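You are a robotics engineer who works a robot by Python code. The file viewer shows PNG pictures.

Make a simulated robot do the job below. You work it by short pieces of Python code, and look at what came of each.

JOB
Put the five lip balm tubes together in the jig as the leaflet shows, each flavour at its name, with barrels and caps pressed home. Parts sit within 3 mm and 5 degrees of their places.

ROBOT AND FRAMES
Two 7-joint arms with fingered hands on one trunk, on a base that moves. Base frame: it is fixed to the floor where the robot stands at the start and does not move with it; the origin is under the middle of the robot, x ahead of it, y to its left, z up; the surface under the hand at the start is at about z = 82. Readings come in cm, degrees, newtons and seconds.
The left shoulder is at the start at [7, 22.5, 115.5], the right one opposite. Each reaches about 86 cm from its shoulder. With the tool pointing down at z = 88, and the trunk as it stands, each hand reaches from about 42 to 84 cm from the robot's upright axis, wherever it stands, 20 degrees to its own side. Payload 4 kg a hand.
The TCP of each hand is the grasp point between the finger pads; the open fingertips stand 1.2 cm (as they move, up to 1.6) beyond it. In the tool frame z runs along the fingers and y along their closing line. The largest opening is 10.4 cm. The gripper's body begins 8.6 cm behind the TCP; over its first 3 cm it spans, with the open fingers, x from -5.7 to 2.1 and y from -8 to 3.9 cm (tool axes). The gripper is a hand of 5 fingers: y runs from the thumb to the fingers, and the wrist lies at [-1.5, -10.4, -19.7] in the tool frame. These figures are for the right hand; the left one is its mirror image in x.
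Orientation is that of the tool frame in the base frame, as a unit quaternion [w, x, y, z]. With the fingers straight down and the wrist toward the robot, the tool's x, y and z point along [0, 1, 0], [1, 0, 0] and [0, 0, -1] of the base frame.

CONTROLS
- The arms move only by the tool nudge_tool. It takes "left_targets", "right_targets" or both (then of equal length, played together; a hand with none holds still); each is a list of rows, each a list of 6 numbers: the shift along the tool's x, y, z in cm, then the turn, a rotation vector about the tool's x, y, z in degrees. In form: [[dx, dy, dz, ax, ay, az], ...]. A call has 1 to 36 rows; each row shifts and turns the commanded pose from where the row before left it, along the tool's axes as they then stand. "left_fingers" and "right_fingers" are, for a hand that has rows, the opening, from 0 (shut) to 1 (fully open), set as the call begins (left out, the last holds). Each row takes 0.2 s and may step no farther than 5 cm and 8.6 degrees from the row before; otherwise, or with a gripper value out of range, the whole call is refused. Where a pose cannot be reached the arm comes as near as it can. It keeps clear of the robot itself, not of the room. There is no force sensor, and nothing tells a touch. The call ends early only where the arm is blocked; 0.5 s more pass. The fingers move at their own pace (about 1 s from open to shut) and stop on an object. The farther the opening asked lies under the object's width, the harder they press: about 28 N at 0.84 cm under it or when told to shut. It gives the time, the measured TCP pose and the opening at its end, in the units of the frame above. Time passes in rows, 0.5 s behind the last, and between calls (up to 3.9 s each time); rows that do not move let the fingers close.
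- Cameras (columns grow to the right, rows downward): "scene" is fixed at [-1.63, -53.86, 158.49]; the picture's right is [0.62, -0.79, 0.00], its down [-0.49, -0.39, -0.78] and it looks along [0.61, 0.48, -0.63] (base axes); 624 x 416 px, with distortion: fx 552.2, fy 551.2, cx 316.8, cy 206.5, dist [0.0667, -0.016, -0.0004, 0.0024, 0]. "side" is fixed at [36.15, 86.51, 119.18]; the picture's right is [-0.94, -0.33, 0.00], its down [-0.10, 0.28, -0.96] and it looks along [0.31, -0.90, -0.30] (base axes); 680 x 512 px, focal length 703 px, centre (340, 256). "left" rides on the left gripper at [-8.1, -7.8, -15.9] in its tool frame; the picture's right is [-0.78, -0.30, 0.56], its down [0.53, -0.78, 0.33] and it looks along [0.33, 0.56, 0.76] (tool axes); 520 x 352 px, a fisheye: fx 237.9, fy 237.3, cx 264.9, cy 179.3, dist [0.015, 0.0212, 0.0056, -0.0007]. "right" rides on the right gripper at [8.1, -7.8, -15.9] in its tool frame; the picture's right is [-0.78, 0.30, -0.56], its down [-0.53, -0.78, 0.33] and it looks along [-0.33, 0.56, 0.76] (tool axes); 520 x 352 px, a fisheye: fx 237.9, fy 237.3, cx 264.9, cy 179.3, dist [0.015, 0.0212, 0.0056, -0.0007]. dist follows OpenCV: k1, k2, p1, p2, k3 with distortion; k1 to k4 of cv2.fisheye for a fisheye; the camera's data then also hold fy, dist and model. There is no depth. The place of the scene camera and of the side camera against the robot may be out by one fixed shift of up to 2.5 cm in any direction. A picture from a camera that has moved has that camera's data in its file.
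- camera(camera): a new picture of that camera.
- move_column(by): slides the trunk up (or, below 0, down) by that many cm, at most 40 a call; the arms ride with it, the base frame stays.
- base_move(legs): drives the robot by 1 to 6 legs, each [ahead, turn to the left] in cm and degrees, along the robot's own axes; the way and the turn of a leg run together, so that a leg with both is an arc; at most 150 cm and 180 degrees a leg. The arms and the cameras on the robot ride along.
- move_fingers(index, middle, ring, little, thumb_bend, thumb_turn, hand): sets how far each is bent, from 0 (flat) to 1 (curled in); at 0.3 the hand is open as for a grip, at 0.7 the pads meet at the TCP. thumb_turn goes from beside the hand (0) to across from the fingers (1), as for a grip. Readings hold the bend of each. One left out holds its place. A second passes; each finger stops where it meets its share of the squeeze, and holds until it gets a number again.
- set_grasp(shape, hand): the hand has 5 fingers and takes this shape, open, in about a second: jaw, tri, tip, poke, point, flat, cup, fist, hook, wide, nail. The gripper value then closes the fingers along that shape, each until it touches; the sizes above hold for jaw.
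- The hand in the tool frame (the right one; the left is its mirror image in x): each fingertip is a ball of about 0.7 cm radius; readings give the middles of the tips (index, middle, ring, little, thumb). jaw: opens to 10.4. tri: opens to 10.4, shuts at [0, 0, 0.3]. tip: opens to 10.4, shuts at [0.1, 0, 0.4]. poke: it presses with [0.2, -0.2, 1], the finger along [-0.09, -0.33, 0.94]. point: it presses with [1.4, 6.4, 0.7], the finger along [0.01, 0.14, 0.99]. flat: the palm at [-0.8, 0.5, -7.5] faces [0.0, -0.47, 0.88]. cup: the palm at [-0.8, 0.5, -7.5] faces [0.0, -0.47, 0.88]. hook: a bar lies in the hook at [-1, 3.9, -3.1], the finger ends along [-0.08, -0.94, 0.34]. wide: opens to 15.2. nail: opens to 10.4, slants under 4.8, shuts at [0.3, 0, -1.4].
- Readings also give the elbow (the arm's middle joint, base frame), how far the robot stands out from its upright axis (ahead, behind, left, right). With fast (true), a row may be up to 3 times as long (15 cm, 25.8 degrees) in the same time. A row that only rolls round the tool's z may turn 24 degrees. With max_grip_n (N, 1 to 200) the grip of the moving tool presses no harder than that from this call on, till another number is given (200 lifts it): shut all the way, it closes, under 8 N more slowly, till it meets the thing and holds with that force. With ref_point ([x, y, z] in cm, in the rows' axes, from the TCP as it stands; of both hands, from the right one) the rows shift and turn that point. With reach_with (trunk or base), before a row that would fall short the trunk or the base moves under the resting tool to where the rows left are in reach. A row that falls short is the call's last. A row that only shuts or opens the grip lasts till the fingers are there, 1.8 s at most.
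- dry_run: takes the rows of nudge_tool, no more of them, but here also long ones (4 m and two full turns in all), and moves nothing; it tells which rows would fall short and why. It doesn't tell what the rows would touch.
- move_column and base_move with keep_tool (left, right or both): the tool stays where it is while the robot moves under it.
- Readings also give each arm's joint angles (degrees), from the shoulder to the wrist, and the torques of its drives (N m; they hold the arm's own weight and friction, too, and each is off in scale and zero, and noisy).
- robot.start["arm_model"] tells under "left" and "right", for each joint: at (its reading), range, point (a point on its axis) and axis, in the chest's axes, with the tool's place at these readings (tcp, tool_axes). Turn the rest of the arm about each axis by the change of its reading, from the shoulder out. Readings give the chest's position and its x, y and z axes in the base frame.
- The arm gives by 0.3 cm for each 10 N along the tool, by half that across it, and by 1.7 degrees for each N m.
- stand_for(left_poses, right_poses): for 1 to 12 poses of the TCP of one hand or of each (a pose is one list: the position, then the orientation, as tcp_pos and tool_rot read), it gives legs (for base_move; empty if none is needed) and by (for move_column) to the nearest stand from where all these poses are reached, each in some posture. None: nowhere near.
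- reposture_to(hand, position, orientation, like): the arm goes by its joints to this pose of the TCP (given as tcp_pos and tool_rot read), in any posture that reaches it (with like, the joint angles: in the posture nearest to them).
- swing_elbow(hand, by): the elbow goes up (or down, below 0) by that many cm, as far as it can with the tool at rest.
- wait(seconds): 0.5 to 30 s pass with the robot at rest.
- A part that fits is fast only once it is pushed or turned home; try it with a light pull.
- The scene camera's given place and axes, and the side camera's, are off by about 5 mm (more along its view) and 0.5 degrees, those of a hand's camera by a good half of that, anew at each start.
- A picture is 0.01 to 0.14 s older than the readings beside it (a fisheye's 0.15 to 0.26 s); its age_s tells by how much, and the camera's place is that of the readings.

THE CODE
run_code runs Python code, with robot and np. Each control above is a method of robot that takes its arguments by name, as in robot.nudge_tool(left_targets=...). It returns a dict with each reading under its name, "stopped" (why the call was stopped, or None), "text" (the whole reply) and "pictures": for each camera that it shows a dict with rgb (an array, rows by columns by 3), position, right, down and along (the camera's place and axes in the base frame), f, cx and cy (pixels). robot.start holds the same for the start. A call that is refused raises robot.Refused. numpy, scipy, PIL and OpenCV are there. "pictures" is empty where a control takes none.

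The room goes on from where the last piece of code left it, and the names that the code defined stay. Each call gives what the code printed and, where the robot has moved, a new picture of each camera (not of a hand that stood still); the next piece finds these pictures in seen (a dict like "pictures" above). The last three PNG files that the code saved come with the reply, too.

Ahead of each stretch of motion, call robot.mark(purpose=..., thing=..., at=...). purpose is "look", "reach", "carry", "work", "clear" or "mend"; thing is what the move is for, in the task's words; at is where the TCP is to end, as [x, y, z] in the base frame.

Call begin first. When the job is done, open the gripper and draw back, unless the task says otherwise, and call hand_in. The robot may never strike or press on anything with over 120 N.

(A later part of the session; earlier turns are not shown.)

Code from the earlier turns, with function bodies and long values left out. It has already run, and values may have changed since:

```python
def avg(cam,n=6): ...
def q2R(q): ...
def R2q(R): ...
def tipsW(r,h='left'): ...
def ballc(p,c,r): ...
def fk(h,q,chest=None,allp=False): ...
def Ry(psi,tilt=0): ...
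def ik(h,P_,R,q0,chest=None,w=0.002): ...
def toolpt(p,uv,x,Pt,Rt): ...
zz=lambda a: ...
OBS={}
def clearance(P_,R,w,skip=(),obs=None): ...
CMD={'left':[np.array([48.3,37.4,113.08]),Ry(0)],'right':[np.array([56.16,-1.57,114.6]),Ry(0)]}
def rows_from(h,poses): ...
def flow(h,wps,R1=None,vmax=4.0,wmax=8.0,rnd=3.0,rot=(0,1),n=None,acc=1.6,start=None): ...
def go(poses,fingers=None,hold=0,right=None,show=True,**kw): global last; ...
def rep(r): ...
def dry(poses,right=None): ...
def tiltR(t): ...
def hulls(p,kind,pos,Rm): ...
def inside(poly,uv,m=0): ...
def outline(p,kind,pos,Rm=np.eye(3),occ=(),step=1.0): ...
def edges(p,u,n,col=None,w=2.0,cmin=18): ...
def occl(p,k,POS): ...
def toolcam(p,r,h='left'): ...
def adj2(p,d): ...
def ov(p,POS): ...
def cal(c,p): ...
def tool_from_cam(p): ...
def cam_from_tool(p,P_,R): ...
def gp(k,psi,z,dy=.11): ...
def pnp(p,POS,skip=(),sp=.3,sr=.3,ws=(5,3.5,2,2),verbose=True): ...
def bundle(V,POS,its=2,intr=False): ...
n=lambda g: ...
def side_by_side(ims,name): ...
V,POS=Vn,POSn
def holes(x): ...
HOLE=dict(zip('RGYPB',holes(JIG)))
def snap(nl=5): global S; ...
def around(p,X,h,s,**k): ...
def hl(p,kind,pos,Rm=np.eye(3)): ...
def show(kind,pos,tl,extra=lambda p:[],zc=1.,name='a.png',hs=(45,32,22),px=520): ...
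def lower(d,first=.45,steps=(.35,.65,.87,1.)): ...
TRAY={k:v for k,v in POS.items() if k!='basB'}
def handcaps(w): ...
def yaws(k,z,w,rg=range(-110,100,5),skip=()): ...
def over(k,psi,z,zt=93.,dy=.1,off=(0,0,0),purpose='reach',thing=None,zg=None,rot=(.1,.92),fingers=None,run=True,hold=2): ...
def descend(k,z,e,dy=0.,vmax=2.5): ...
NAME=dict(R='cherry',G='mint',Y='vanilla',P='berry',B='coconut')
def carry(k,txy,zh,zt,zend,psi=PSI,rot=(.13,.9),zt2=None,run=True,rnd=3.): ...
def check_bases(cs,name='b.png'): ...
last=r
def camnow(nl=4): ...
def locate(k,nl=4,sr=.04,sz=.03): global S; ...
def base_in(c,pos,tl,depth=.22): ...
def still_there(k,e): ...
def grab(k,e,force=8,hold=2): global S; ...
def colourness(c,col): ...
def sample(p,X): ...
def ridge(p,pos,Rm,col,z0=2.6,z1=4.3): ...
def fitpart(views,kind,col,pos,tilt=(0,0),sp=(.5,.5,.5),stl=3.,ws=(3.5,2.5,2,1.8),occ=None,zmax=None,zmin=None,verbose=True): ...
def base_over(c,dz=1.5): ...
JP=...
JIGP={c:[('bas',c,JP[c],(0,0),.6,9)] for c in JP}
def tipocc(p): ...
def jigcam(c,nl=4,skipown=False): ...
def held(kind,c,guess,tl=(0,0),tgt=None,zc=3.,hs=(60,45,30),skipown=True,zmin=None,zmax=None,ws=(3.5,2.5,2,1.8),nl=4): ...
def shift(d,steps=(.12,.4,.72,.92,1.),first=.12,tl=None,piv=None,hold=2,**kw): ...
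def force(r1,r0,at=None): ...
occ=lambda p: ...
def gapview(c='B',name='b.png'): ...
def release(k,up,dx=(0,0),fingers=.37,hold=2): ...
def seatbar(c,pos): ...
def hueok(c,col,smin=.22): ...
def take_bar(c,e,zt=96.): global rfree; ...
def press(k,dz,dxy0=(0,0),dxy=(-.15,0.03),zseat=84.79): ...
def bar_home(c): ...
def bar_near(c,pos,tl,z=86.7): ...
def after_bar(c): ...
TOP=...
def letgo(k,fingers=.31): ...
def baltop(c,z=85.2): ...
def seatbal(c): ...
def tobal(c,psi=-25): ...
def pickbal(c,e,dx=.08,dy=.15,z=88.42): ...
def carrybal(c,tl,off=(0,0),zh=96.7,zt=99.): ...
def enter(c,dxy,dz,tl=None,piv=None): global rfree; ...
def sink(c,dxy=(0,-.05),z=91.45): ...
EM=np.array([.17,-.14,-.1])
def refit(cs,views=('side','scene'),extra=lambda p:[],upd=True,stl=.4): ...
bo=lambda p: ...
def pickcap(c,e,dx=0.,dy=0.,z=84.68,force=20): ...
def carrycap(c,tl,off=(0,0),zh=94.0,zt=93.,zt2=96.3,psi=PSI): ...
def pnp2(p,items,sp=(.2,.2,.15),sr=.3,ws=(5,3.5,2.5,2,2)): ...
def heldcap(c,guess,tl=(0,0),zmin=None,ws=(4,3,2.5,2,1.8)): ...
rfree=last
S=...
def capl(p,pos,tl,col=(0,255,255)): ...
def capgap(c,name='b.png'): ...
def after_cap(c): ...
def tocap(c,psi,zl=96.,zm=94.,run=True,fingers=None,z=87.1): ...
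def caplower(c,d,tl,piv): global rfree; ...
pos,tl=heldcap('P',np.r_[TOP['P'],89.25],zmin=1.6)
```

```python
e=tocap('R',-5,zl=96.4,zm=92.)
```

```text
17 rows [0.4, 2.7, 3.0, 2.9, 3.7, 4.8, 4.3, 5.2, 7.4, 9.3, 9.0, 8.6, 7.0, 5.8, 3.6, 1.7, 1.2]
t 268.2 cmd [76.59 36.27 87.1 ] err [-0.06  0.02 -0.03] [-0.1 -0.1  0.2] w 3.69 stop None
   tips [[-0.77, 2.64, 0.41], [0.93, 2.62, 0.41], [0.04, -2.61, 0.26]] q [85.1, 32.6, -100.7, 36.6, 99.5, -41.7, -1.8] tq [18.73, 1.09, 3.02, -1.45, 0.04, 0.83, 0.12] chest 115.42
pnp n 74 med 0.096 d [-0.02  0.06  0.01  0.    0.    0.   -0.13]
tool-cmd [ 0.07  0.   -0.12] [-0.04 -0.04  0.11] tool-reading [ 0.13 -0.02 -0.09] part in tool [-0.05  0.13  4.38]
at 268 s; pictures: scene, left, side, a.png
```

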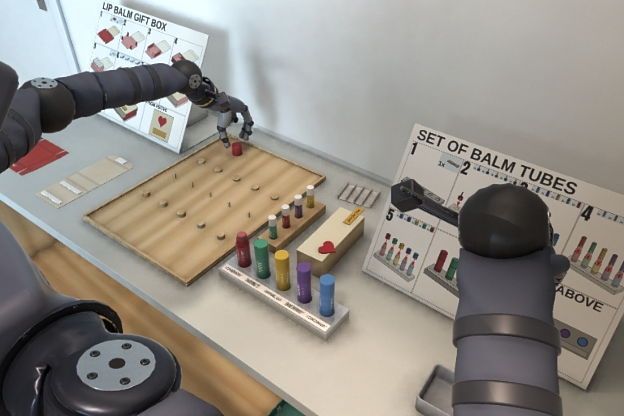

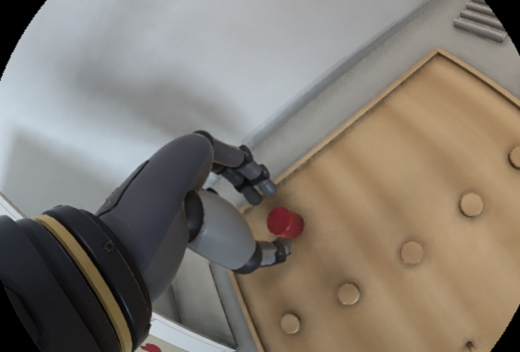

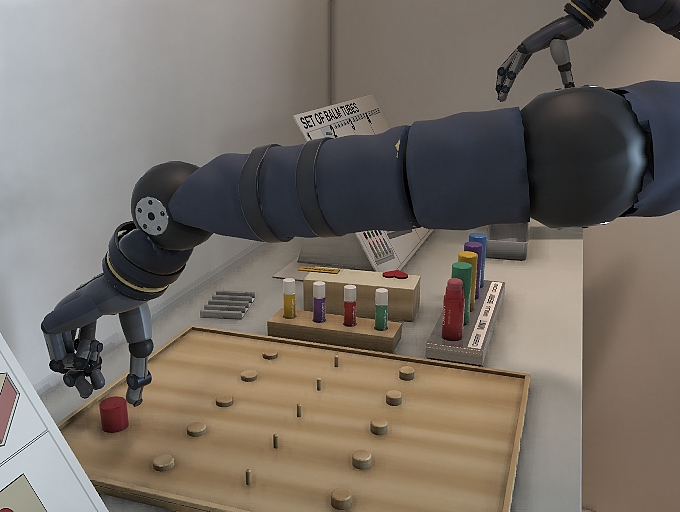

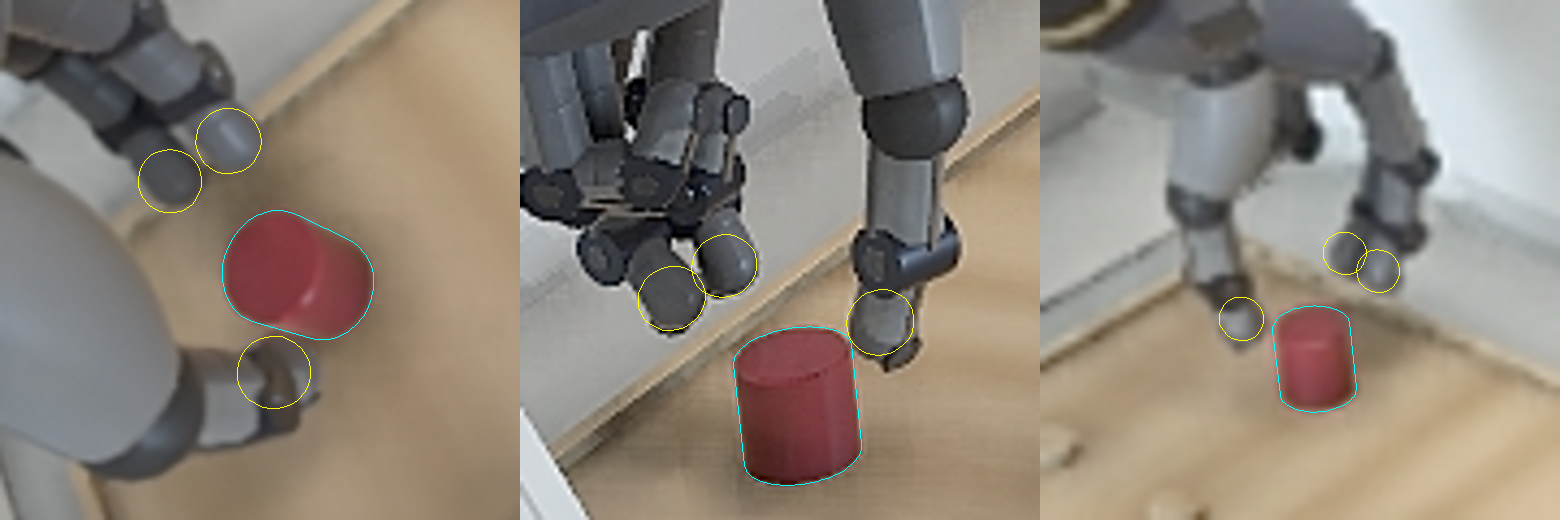

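```python
k='capR';ee=.8*e+.2*EM;P0,R=CMD['left'];g=np.r_[POS[k][:2],84.66]-ee*[1,1,0]
go(flow('left',[np.r_[g[:2],P0[2]-.8],g],vmax=2.,acc=.8,rnd=.6),hold=0)
assert still_there(k,ee)
go([],fingers=0,hold=3,max_grip_n=20);TRAY.pop(k);OBS.pop(k)
snap(3);pos,tl=fitpart([S['side'],S['scene']],'cap','R',POS[k].copy(),occ=tipocc,ws=(3,2.5,2,1.8));print(np.round(pos-CMD['left'][0],2));show('cap',pos,tl,zc=1.3,hs=(50,50,28))
```

```text
t 269.1 cmd [76.7  36.23 84.66] err [-0.06  0.09 -0.16] [-0.2 -0.1  0.2] w 3.69 stop None
   tips [[-0.77, 2.64, 0.41], [0.93, 2.62, 0.41], [0.04, -2.61, 0.26]] q [82.0, 30.9, -99.0, 33.0, 100.1, -40.1, -4.4] tq [18.94, 0.7, 3.29, -1.4, 0.13, 0.82, 0.12] chest 115.42
colour share 1.0
t 270.8 cmd [76.7  36.23 84.66] err [-0.01  0.04 -0.16] [-0.1 -0.1  0.2] w 1.85 stop None
   tips [[-0.92, 1.72, 0.33], [0.87, 1.71, 0.48], [-0.02, -1.42, 0.31]] q [82.0, 30.7, -99.0, 32.8, 100.1, -40.1, -4.5] tq [18.39, 0.57, 2.98, -1.44, 0.13, 0.75, 0.11] chest 115.42
capR pos [77.08 36.04 82.64] tilt [-1.8  0.7] sd [0.04 0.05 0.03 1.34 1.29] n [116, 37] med 0.14
[ 0.38 -0.19 -2.02]
at 271 s; pictures: scene, left, side, a.png
```

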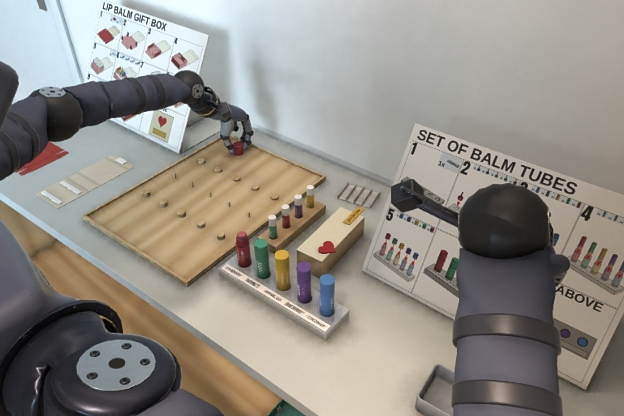

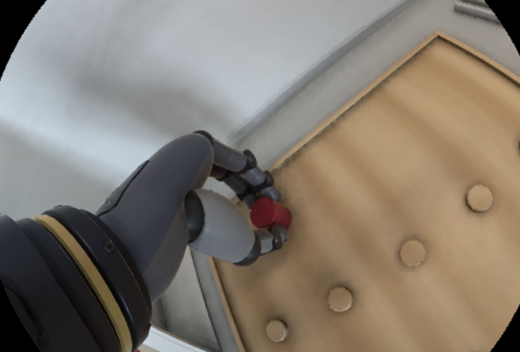

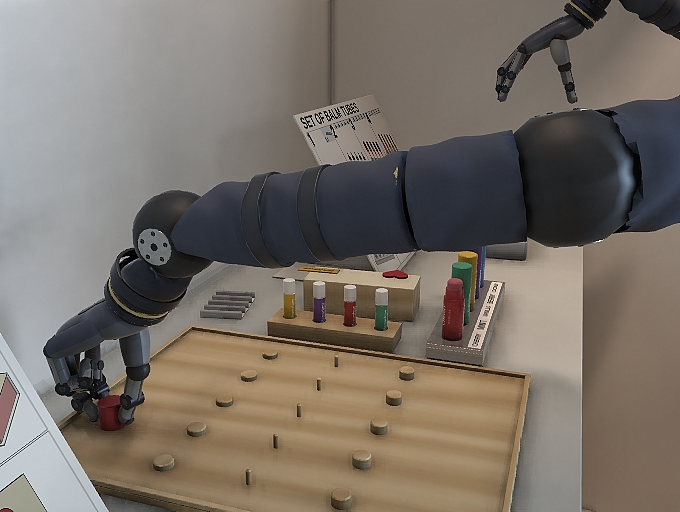

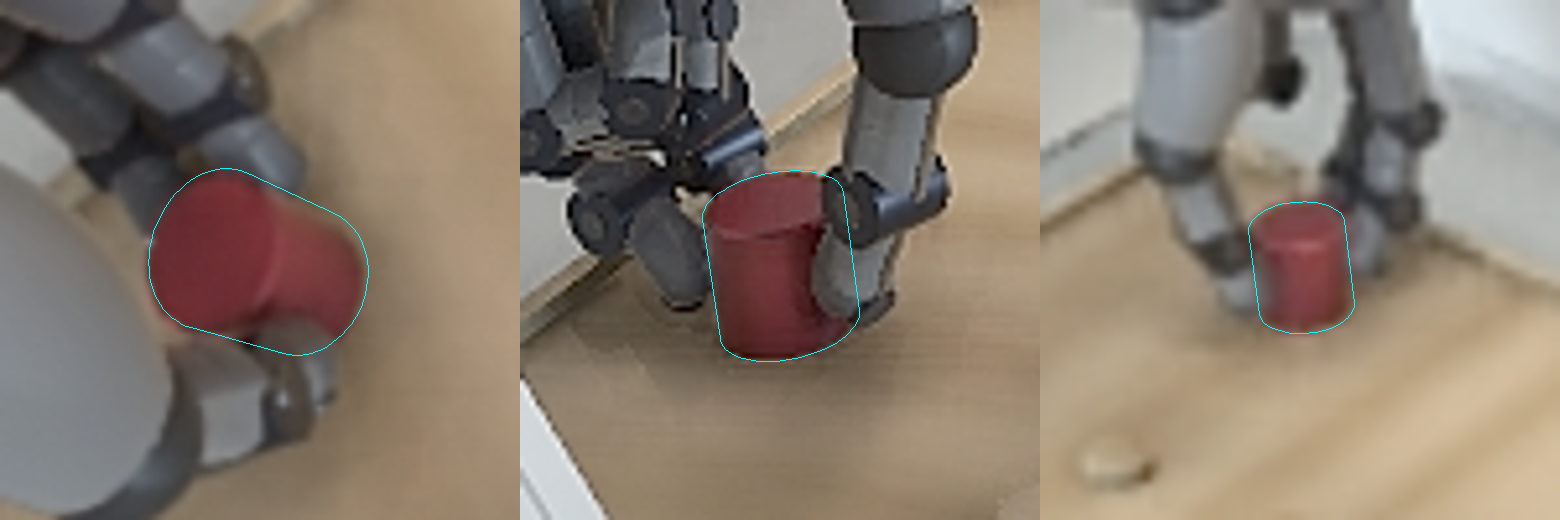

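```python
pos,tl=carrycap('R',(-.3,1.),off=(.4,-.15),zh=93.95,zt=90.,zt2=96.8)
```

```text
14 rows, cap clearance [3.6, 5.3, 6.4, 6.2, 6.8, 7.6, 9.0, 10.1, 7.6, 6.2, 3.5, 2.8, 1.2, 0.5] hand (np.float64(2.0366614059165355), 'jG')
t 274.2 cmd [48.04  6.1  93.95] err [ 0.26  0.12 -0.12] [-0.1 -0.2  0.2] w 1.76 stop None
   tips [[-0.92, 1.72, 0.33], [0.72, 1.6, 0.4], [-0.06, -1.7, 0.25]] q [101.7, 38.9, -107.0, 123.7, 55.0, -60.8, 72.4] tq [12.24, -0.14, 5.56, -1.13, -0.59, 0.25, 0.07] chest 115.15
pnp n 376 med 0.194 d [-0.01 -0.04 -0.12  0.02  0.04  0.23]
capR pos [48.54  5.84 91.83] tilt [-0.6 -0.1] sd [0.03 0.05 0.02 1.12 1.21] n [80, 49] med 0.15
capR pos [48.88  5.88 91.58] tilt [-0.9 -3.8] sd [0.14 0.03 0.19 1.23 3.04] n [118] med 0.21
off [-0.05 -0.08  2.65] part-cmd [ 0.5  -0.26 -2.12]
at 274 s; pictures: scene, left, side, a.png
```

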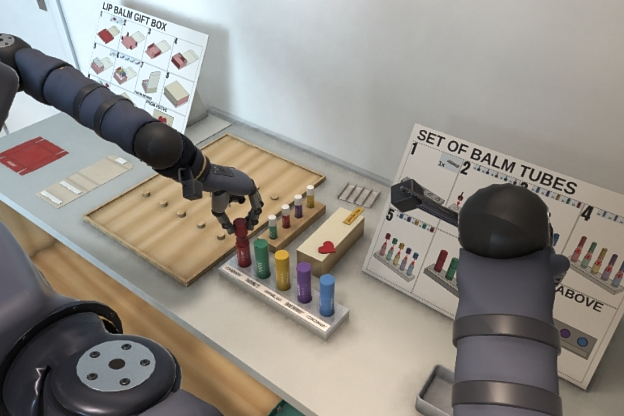

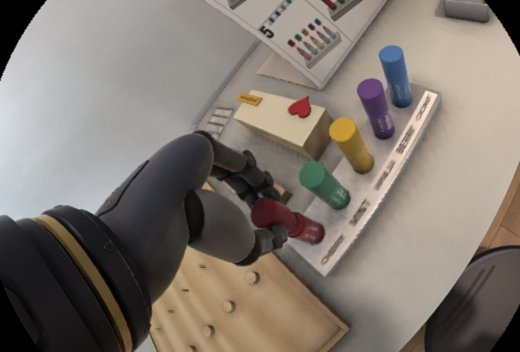

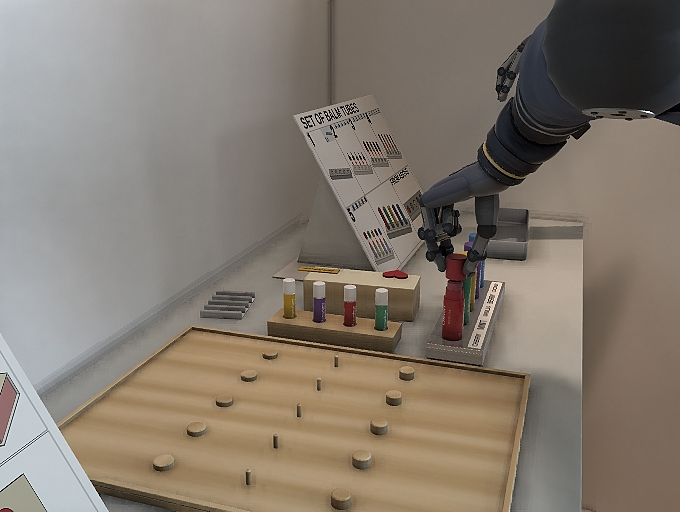

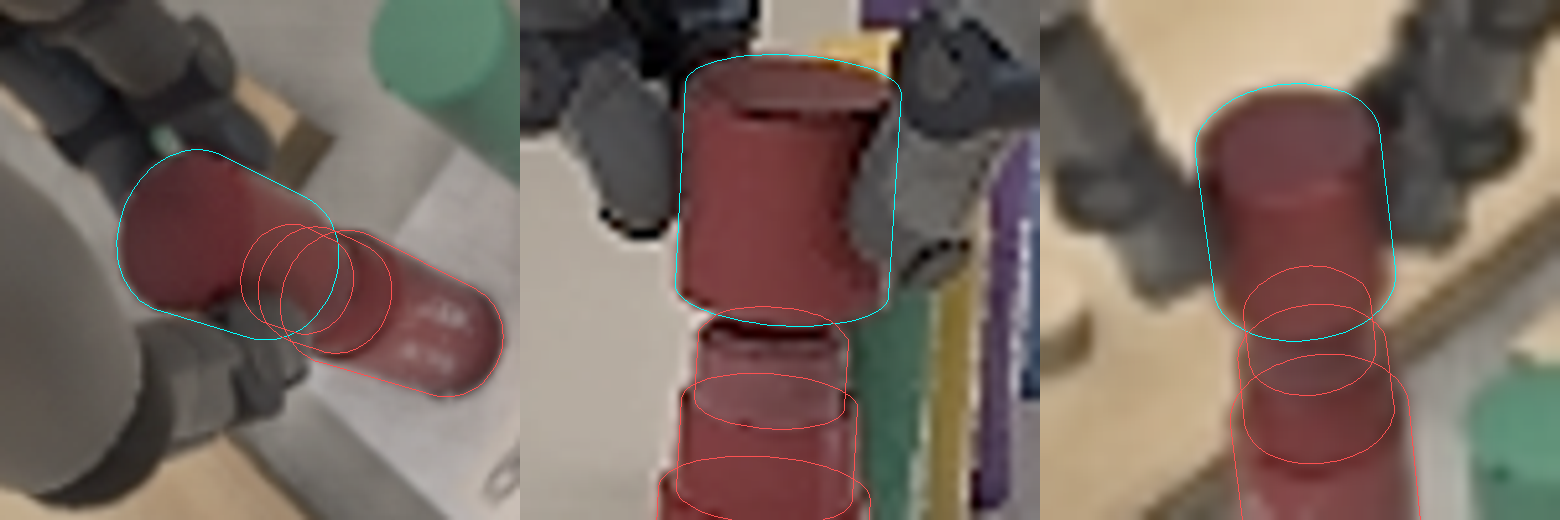

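```python
pos,tl=caplower('R',(.09,.1,-1.2),(0,0),pos)
```

```text
t 275.5 cmd [48.13  6.2  92.75] err [ 0.16  0.24 -0.17] [-0.2 -0.1  0.2] w 1.7 stop None
   tips [[-0.85, 1.56, 0.35], [0.72, 1.6, 0.4], [-0.02, -1.57, 0.26]] q [100.4, 38.9, -108.5, 123.6, 52.4, -59.8, 73.5] tq [12.57, -0.98, 5.5, -1.21, -0.65, 0.22, 0.15] chest 115.62
(array([-0.4,  0.4,  0.2]), array([ 0.31, -0.75, -0.14,  0.02, -0.  , -0.09,  0.07]))
pnp n 419 med 0.21 d [-0.04 -0.03  0.08  0.01 -0.11  0.12]
capR pos [48.54  6.04 90.62] tilt [-3.5  1.8] sd [0.03 0.05 0.02 1.78 1.37] n [72, 38] med 0.14
capR pos [48.79  6.11 90.47] tilt [-3.2  1.4] sd [0.15 0.04 0.23 2.37 3.33] n [93] med 0.21
off [-0.05  0.11  1.44] part-cmd [ 0.41 -0.17 -2.13]
middle off [-0.01  0.19]
at 276 s; pictures: scene, left, side, a.png
```

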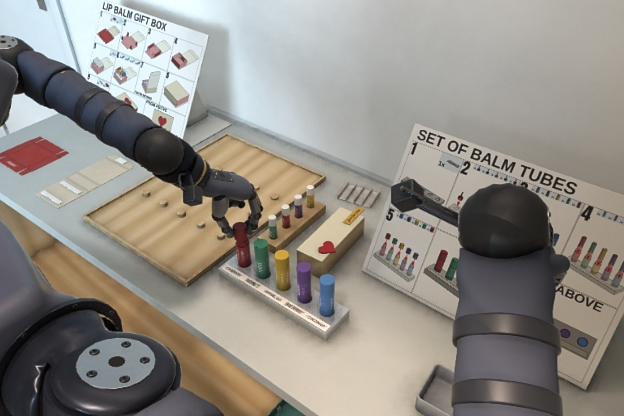

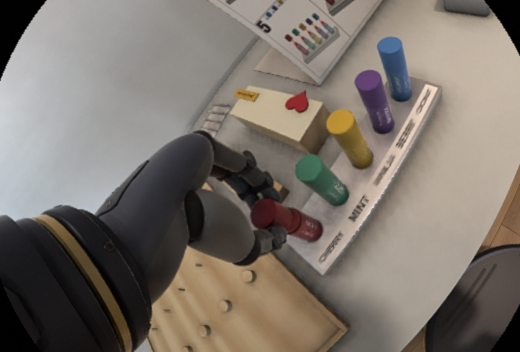

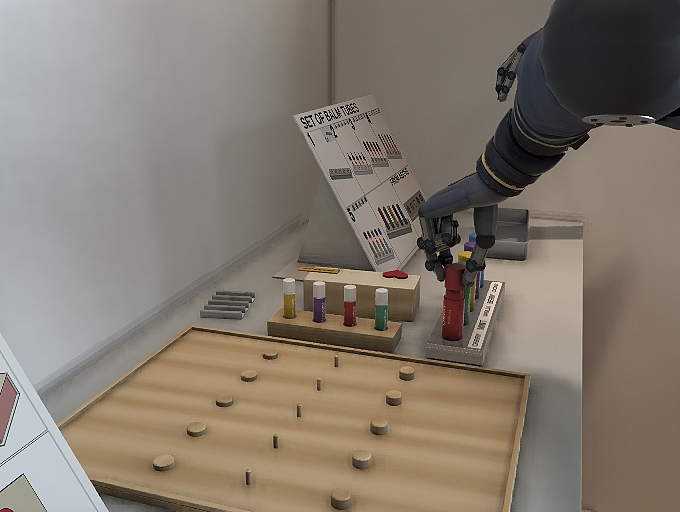

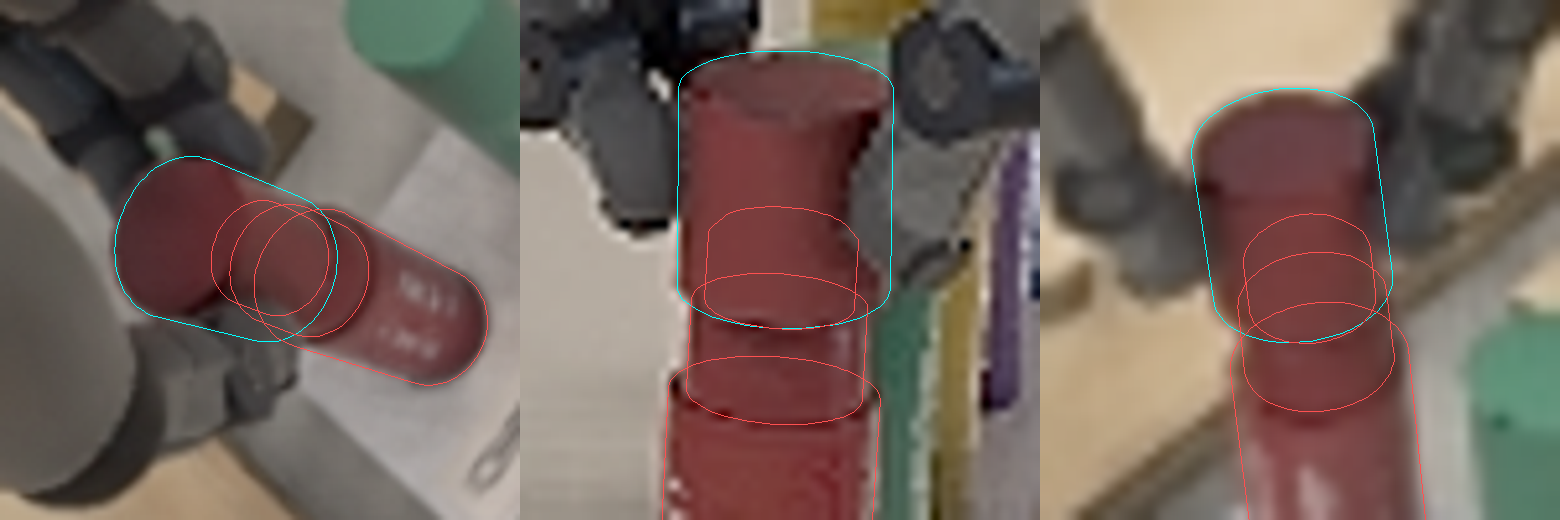

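```python
P0,R0=CMD['left'];robot.mark(purpose='work',thing='cherry cap',at=[48.6,5.95,91.1])
dz=89.88-P0[2]
rows=[(.04,-.11,-.12),(.04,-.11,-.45),(.02,-.08,-.9),(-.02,-.04,-1.4),(-.04,-.01,-1.9),(-.05,0,-2.4),(-.05,0,dz)]
go([(P0+np.array(r),R0) for r in rows],hold=1)
print('force',force(last,rfree,np.r_[JP['R'][:2],91.]))
pos,tl=heldcap('R',np.r_[TOP['R'],89.25],zmin=1.2);capgap('R')
```

```text
t 277.4 cmd [48.08  6.2  89.88] err [0.24 0.11 1.12] [-0.4 -1.   0.2] w 1.82 stop None
   tips [[-0.73, 1.63, 0.4], [0.89, 1.66, 0.22], [-0.01, -1.46, 0.32]] q [97.4, 38.6, -109.0, 123.3, 47.8, -59.5, 75.1] tq [5.5, -0.93, -0.98, 0.8, 1.41, -0.32, 0.02] chest 115.61
force (array([ 4.4, -1. , 14.2]), array([ 0.27, -0.14, -0.21,  0.12, -0.02, -0.05,  0.1 ]))
pnp n 455 med 0.214 d [-0.07 -0.15 -0.14  0.04 -0.1   0.35]
capR pos [48.57  5.84 89.18] tilt [-6.3  2.6] sd [0.09 0.07 0.02 2.72 2.41] n [40, 28] med 0.14
capR pos [49.01  5.78 88.72] tilt [-8.6  0.6] sd [0.16 0.08 0.16 2.13 3.53] n [89] med 0.14
off [-0.02 -0.08  0.  ] part-cmd [ 0.49 -0.36 -0.7 ]
at 277 s; pictures: scene, left, side, a.png, b.png
```

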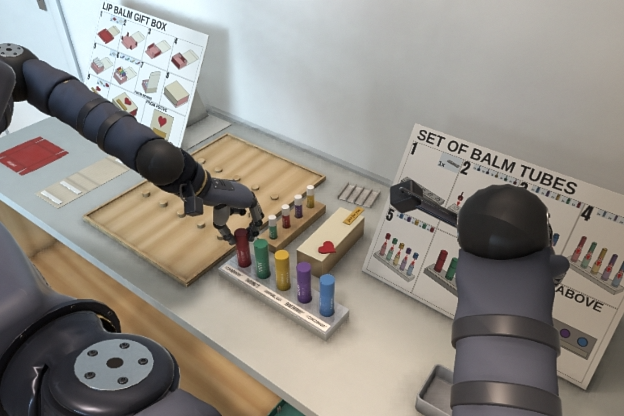

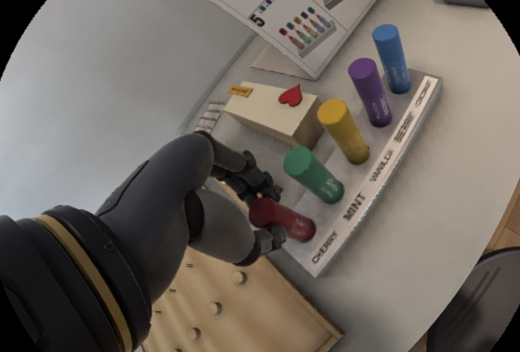

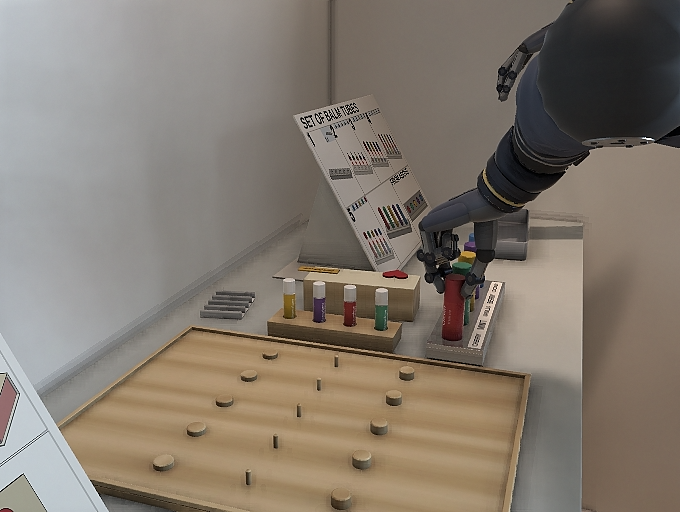

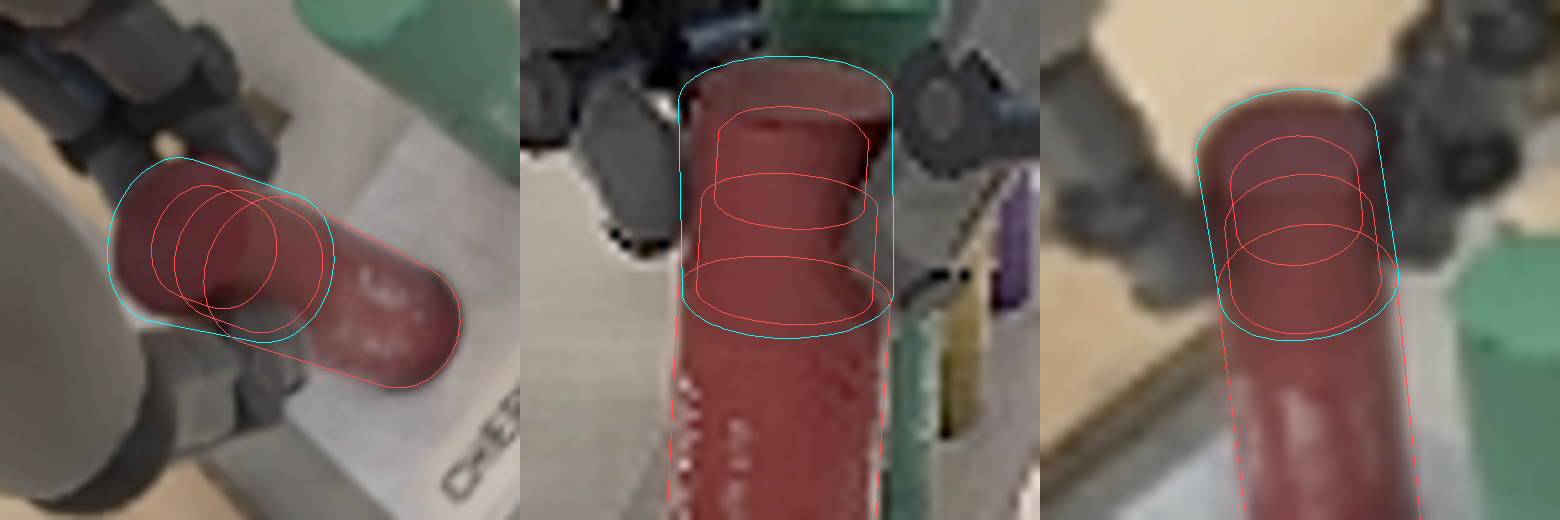

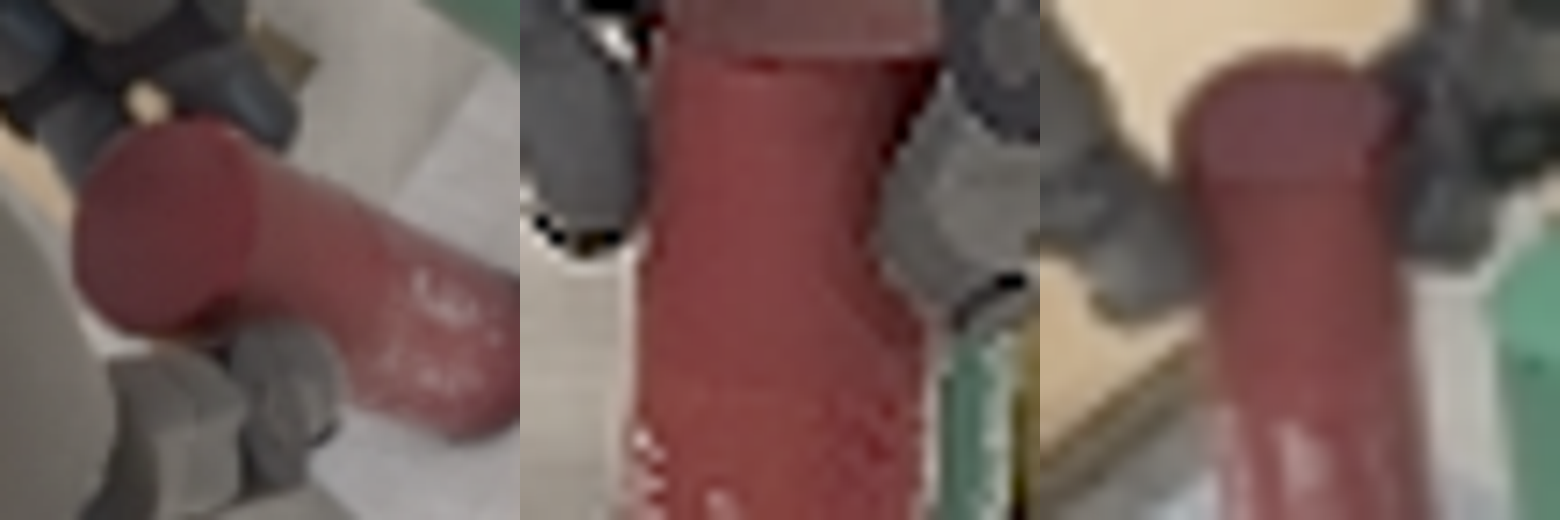

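```python
release('capR',1.25,(.1,-.06),fingers=.4)
after_cap('R')
```

```text
t 278.7 cmd [48.18  6.14 91.13] err [-0.02  0.32  0.  ] [-0.1 -0.2  0.2] w 4.12 stop None
   tips [[-0.93, 2.75, 0.46], [0.97, 2.87, 0.38], [-0.09, -2.74, 0.31]] q [97.9, 38.8, -108.7, 123.2, 49.6, -59.6, 74.1] tq [12.69, -0.43, 5.38, -0.74, -0.57, 0.19, 0.1] chest 115.57
pnp n 473 med 0.234 d [ 0.1  -0.15 -0.11  0.13 -0.1   0.31]
doneR pos [48.58  5.96 83.43] tilt [ 0.2 -0.1] sd [0.02 0.02 0.02 0.16 0.23] n [191, 112, 195] med 0.18
cap top [48.56  5.94 91.83] base vs pocket [-0.04 -0.01]
at 279 s; pictures: scene, left, side, a.png, b.png
```

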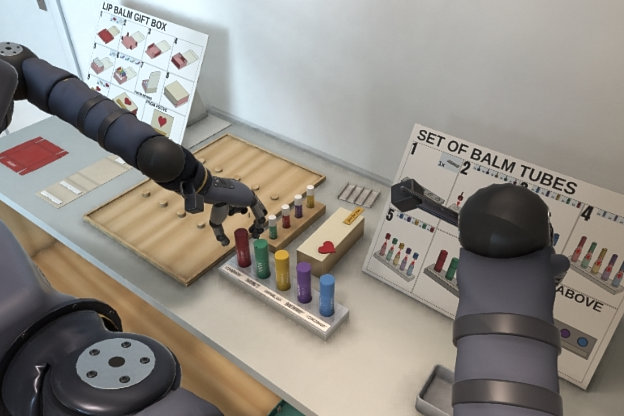

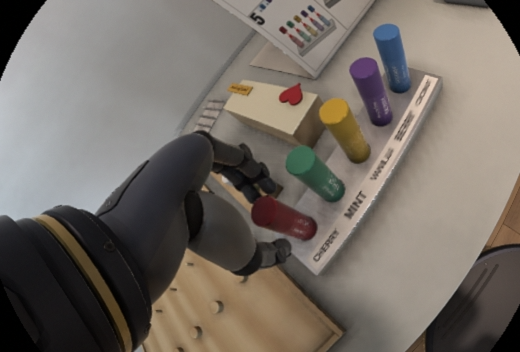

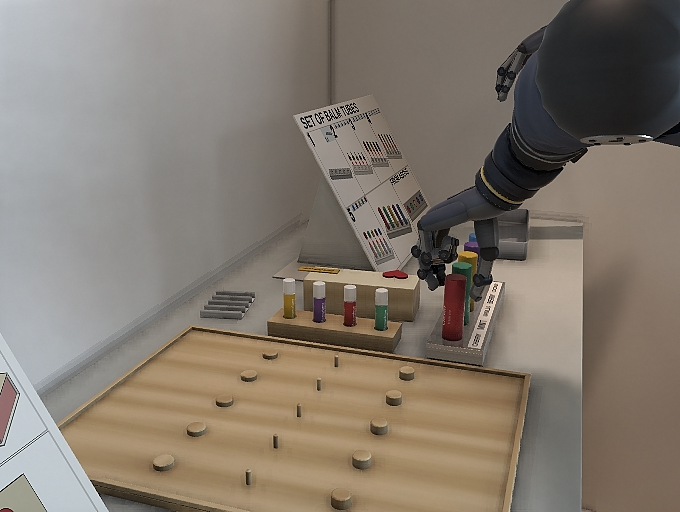

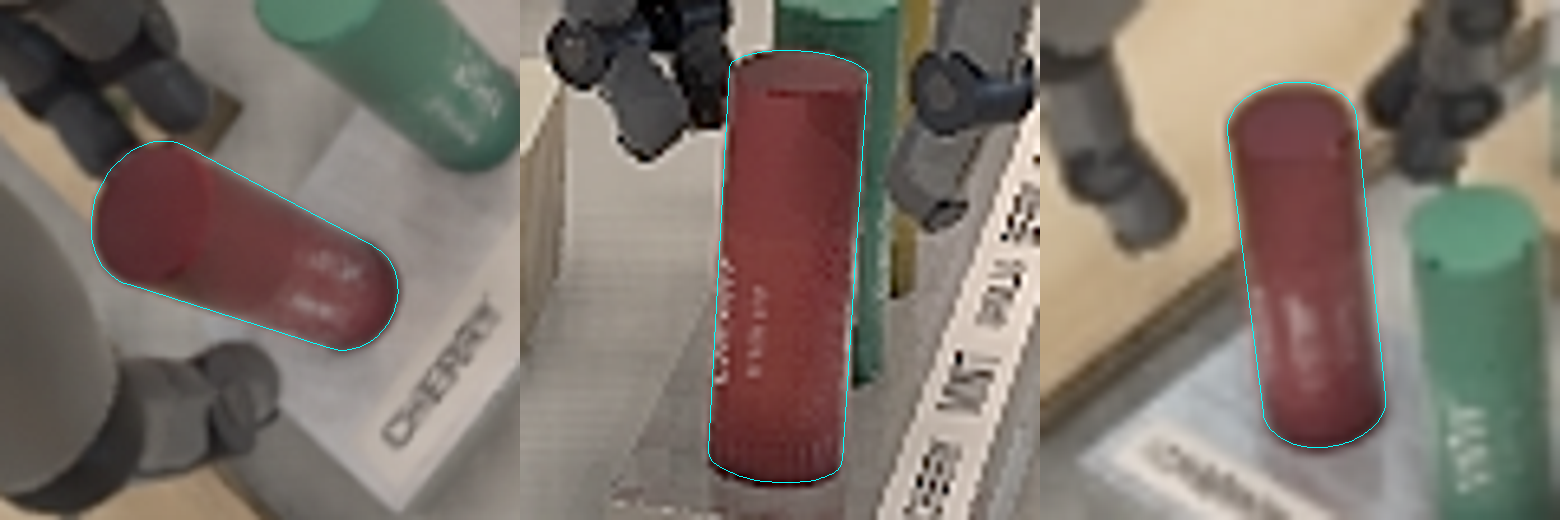

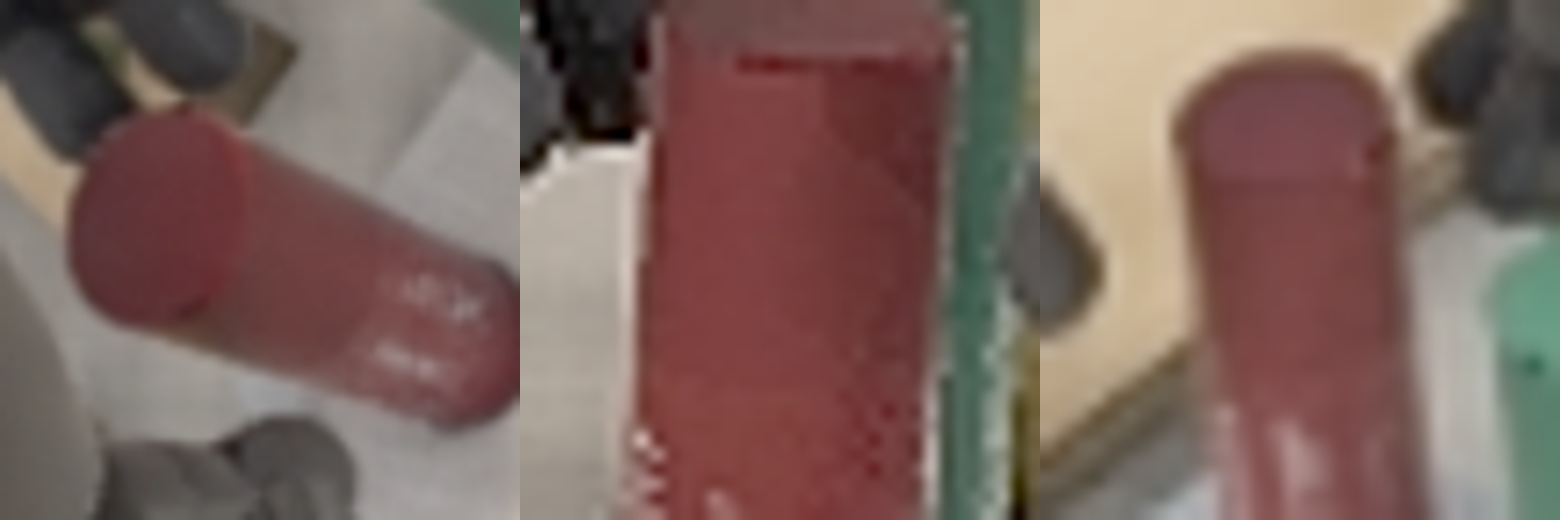

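```python
P0=CMD['left'][0];tgt=np.array([45.,24.,105.])
pl=flow('left',[np.r_[P0[:2],98.5],tgt],Ry(-20),rnd=3.,vmax=4.4,rot=(.3,.95))
print([float(round(clearance(a,b,w)[0],1)) for (a,b),w in zip(pl,[5,7]+[10.4]*20)])
robot.mark(purpose='clear',thing='lip balm tubes',at=[45.,24.,105.])
go(pl,fingers=1.,hold=2)
S={'side':cal('side',avg('side',6)),'scene':cal('scene',avg('scene',6)),'left':camnow(6)}
for c in 'RGYPB':
    others=lambda p,c=c:[h for j in 'BPYGR' if j!=c and np.linalg.norm(JP[j]-p['position'])<np.linalg.norm(JP[c]-p['position']) for h in hl(p,'done',JP[j])]
    pos,tl=fitpart([S['side'],S['scene']],'done',c,JP[c].copy(),occ=others,zmin=.7,ws=(2.5,2,1.8))
    print('   ',NAME[c],'top',np.round((pos+tiltR(tl)@[0,0,8.4])[2],2),'base vs pocket',np.round(pos[:2]-HOLE[c][:2],2),'tilt',round(float(np.hypot(*tl)),1))
X=np.array([48.7,-4,87.])
side_by_side([around(S['scene'],X,75,4.5,grid=0,gain=1.2),around(S['side'],X+[0,0,0],75,4.5,grid=0,gain=1.2)],'a.png')
around(S['left'],X,90,4,grid=0,gain=1.2).save('b.png')
```

```text
[0.8, 2.9, 6.4, 7.7, 9.8, 12.7, 15.6, 17.4, 18.1]
t 281.0 cmd [ 45.  24. 105.] err [-0.08  0.09  0.  ] [-0.2 -0.1 -0.2] w 9.8 stop None
   tips [[-0.92, 5.83, 0.32], [0.85, 5.87, 0.36], [-0.02, -5.99, 0.0]] q [118.0, 73.8, -101.3, 129.9, 83.0, -67.1, 39.5] tq [7.52, -4.65, 4.92, -2.53, -0.44, 0.5, 0.14] chest 115.38
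doneR pos [48.59  6.02 83.45] tilt [ 0.4 -0.4] sd [0.02 0.05 0.02 0.49 0.2 ] n [197, 112] med 0.13
    cherry top 91.85 base vs pocket [-0.04  0.04] tilt 0.6
doneG pos [48.59  0.95 83.44] tilt [-0.6  0.3] sd [0.04 0.09 0.02 0.75 0.35] n [123, 92] med 0.14
    mint top 91.84 base vs pocket [-0.12 -0.03] tilt 0.7
doneY pos [48.65 -4.07 83.46] tilt [-0.6  0.4] sd [0.04 0.06 0.02 0.57 0.37] n [116, 103] med 0.13
    vanilla top 91.85 base vs pocket [-0.13 -0.05] tilt 0.7
doneP pos [49.03 -8.73 83.46] tilt [ 1.6 -1.7] sd [0.04 0.06 0.03 0.57 0.42] n [93, 99] med 0.15
    berry top 91.85 base vs pocket [0.17 0.29] tilt 2.4
doneB pos [ 48.92 -14.03  83.43] tilt [-0.2  0.1] sd [0.03 0.06 0.02 0.5  0.32] n [106, 107] med 0.12
    coconut top 91.83 base vs pocket [-0.01 -0.02] tilt 0.2
at 285 s; pictures: scene, left, side, a.png, b.png
```

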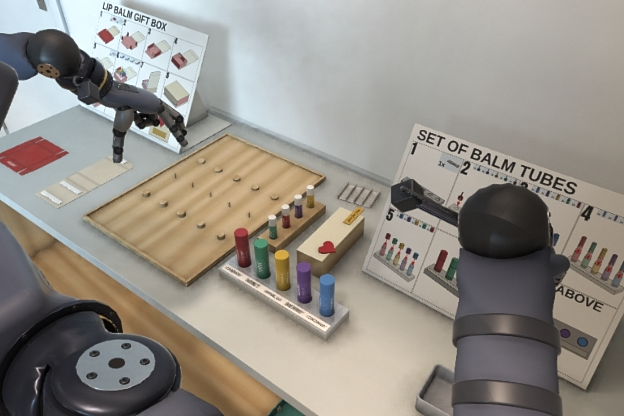

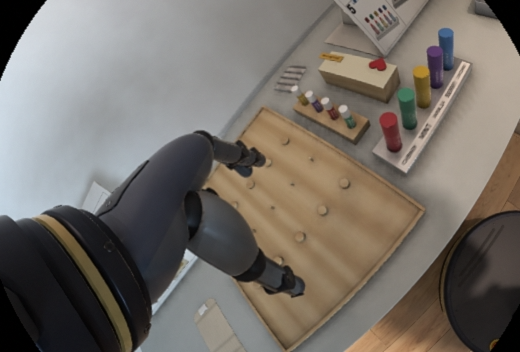

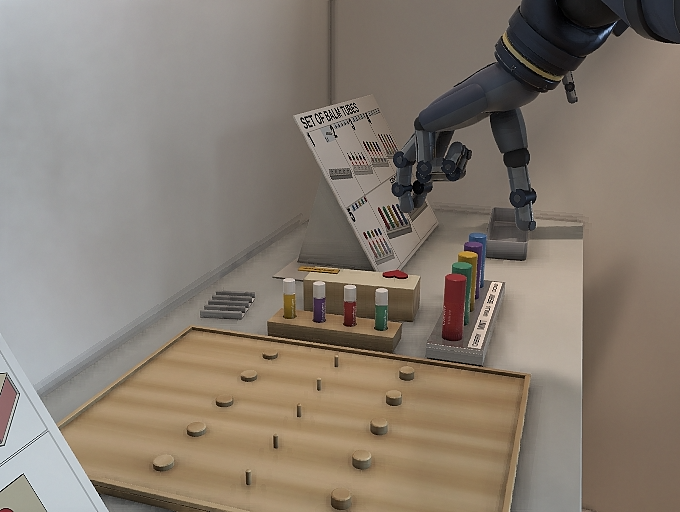

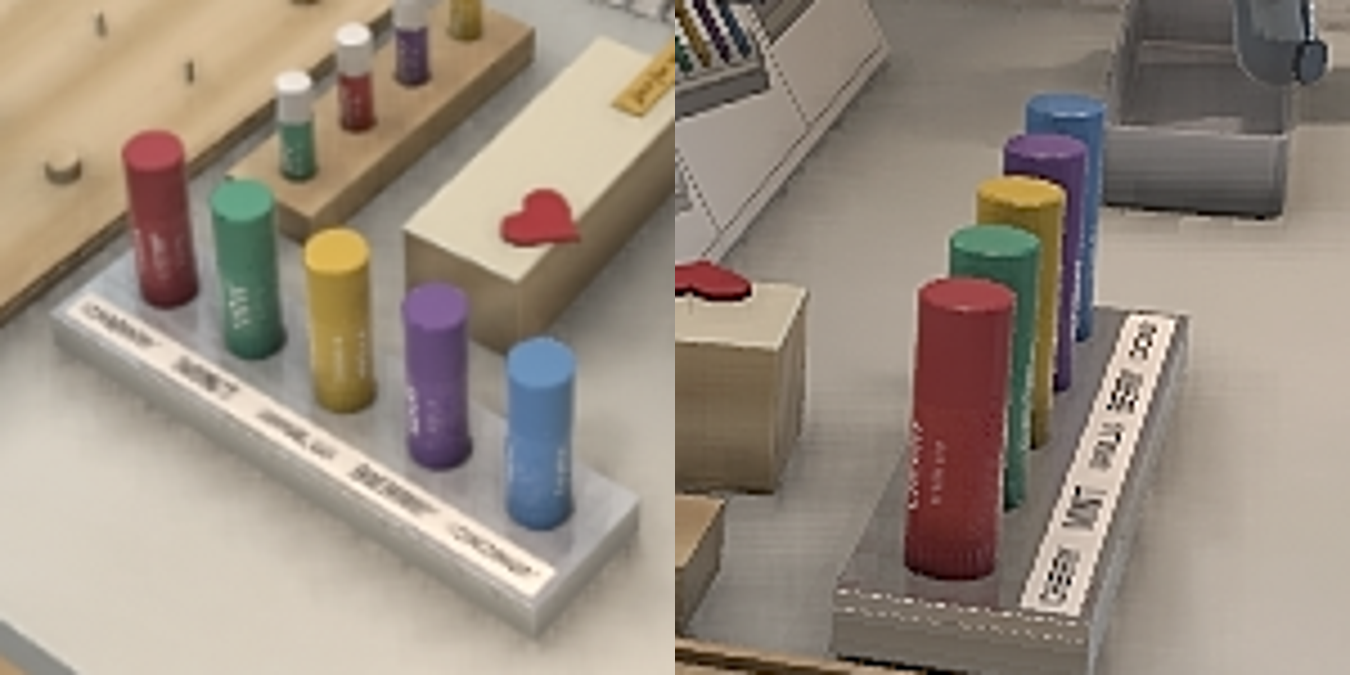

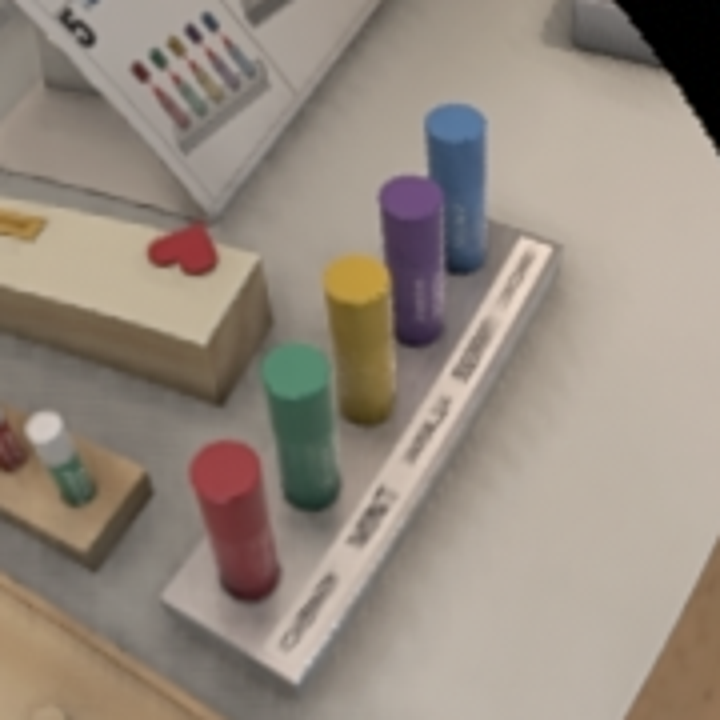

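```python
S['left']=pnp2(camnow(6),sum([JIGP[j] for j in 'RGYB'],[]))
c='P';others=lambda p:[h for j in 'BYGR' if np.linalg.norm(JP[j]-p['position'])<np.linalg.norm(JP[c]-p['position']) for h in hl(p,'done',JP[j])]
pos,tl=fitpart([S['scene'],S['left']],'done',c,np.r_[HOLE[c][:2],83.4],occ=others,zmin=.7,ws=(2.5,2,1.8));print(np.round(pos[:2]-HOLE[c][:2],2))
pos,tl=fitpart([S['side'],S['scene'],S['left']],'done',c,np.r_[HOLE[c][:2],83.4],occ=others,zmin=.7,ws=(2.5,2,1.8));print(np.round(pos[:2]-HOLE[c][:2],2))
side_by_side([around(S[v],np.array([48.8,-9,87.5]),h,260/h,gain=1.3,grid=0,lines=[l for j in 'YPB' for l in hl(S[v],'done',np.r_[HOLE[j][:2],83.42])]) for v,h in (('left',36),('side',42),('scene',40))],'a.png')
```

```text
pnp n 292 med 0.151 d [ 0.07 -0.04 -0.08  0.26  0.    0.11]
doneP pos [48.61 -9.08 83.44] tilt [-0.8  1. ] sd [0.06 0.06 0.03 0.52 0.52] n [103, 82] med 0.13
[-0.25 -0.06]
doneP pos [49.08 -8.69 83.46] tilt [ 2.1 -2.3] sd [0.05 0.06 0.02 0.51 0.41] n [89, 99, 89] med 0.2
[0.22 0.33]
at 289 s; pictures: a.png
```

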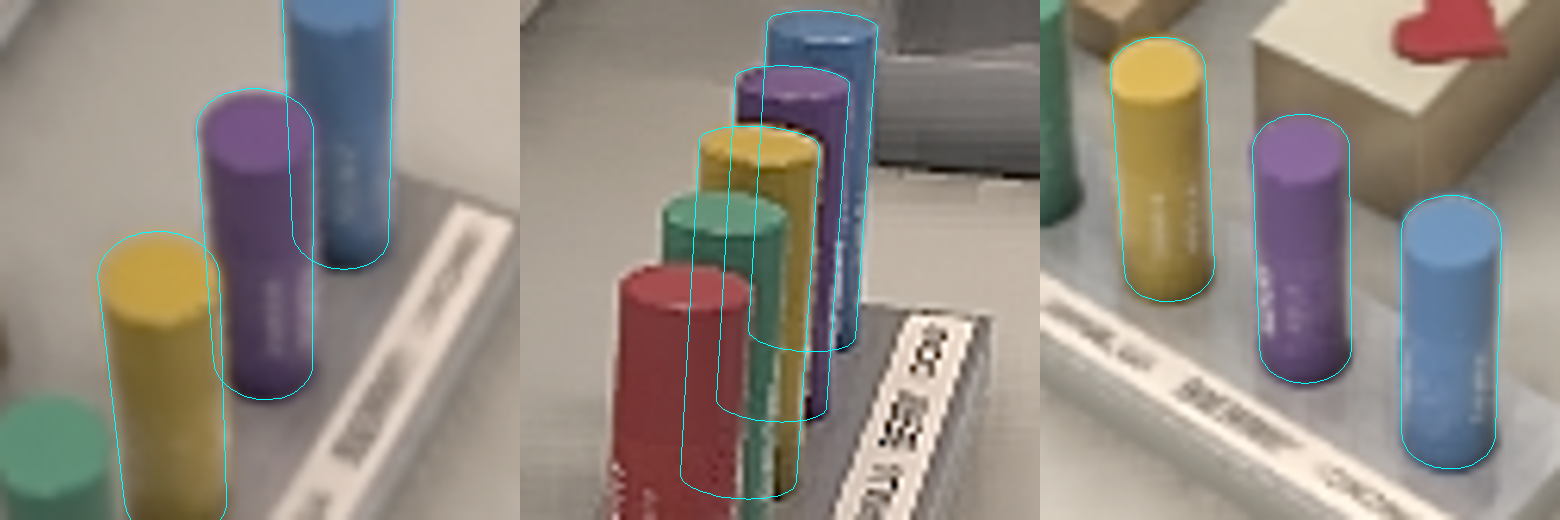

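Request:
hand_in()

```text
Handed in.
```

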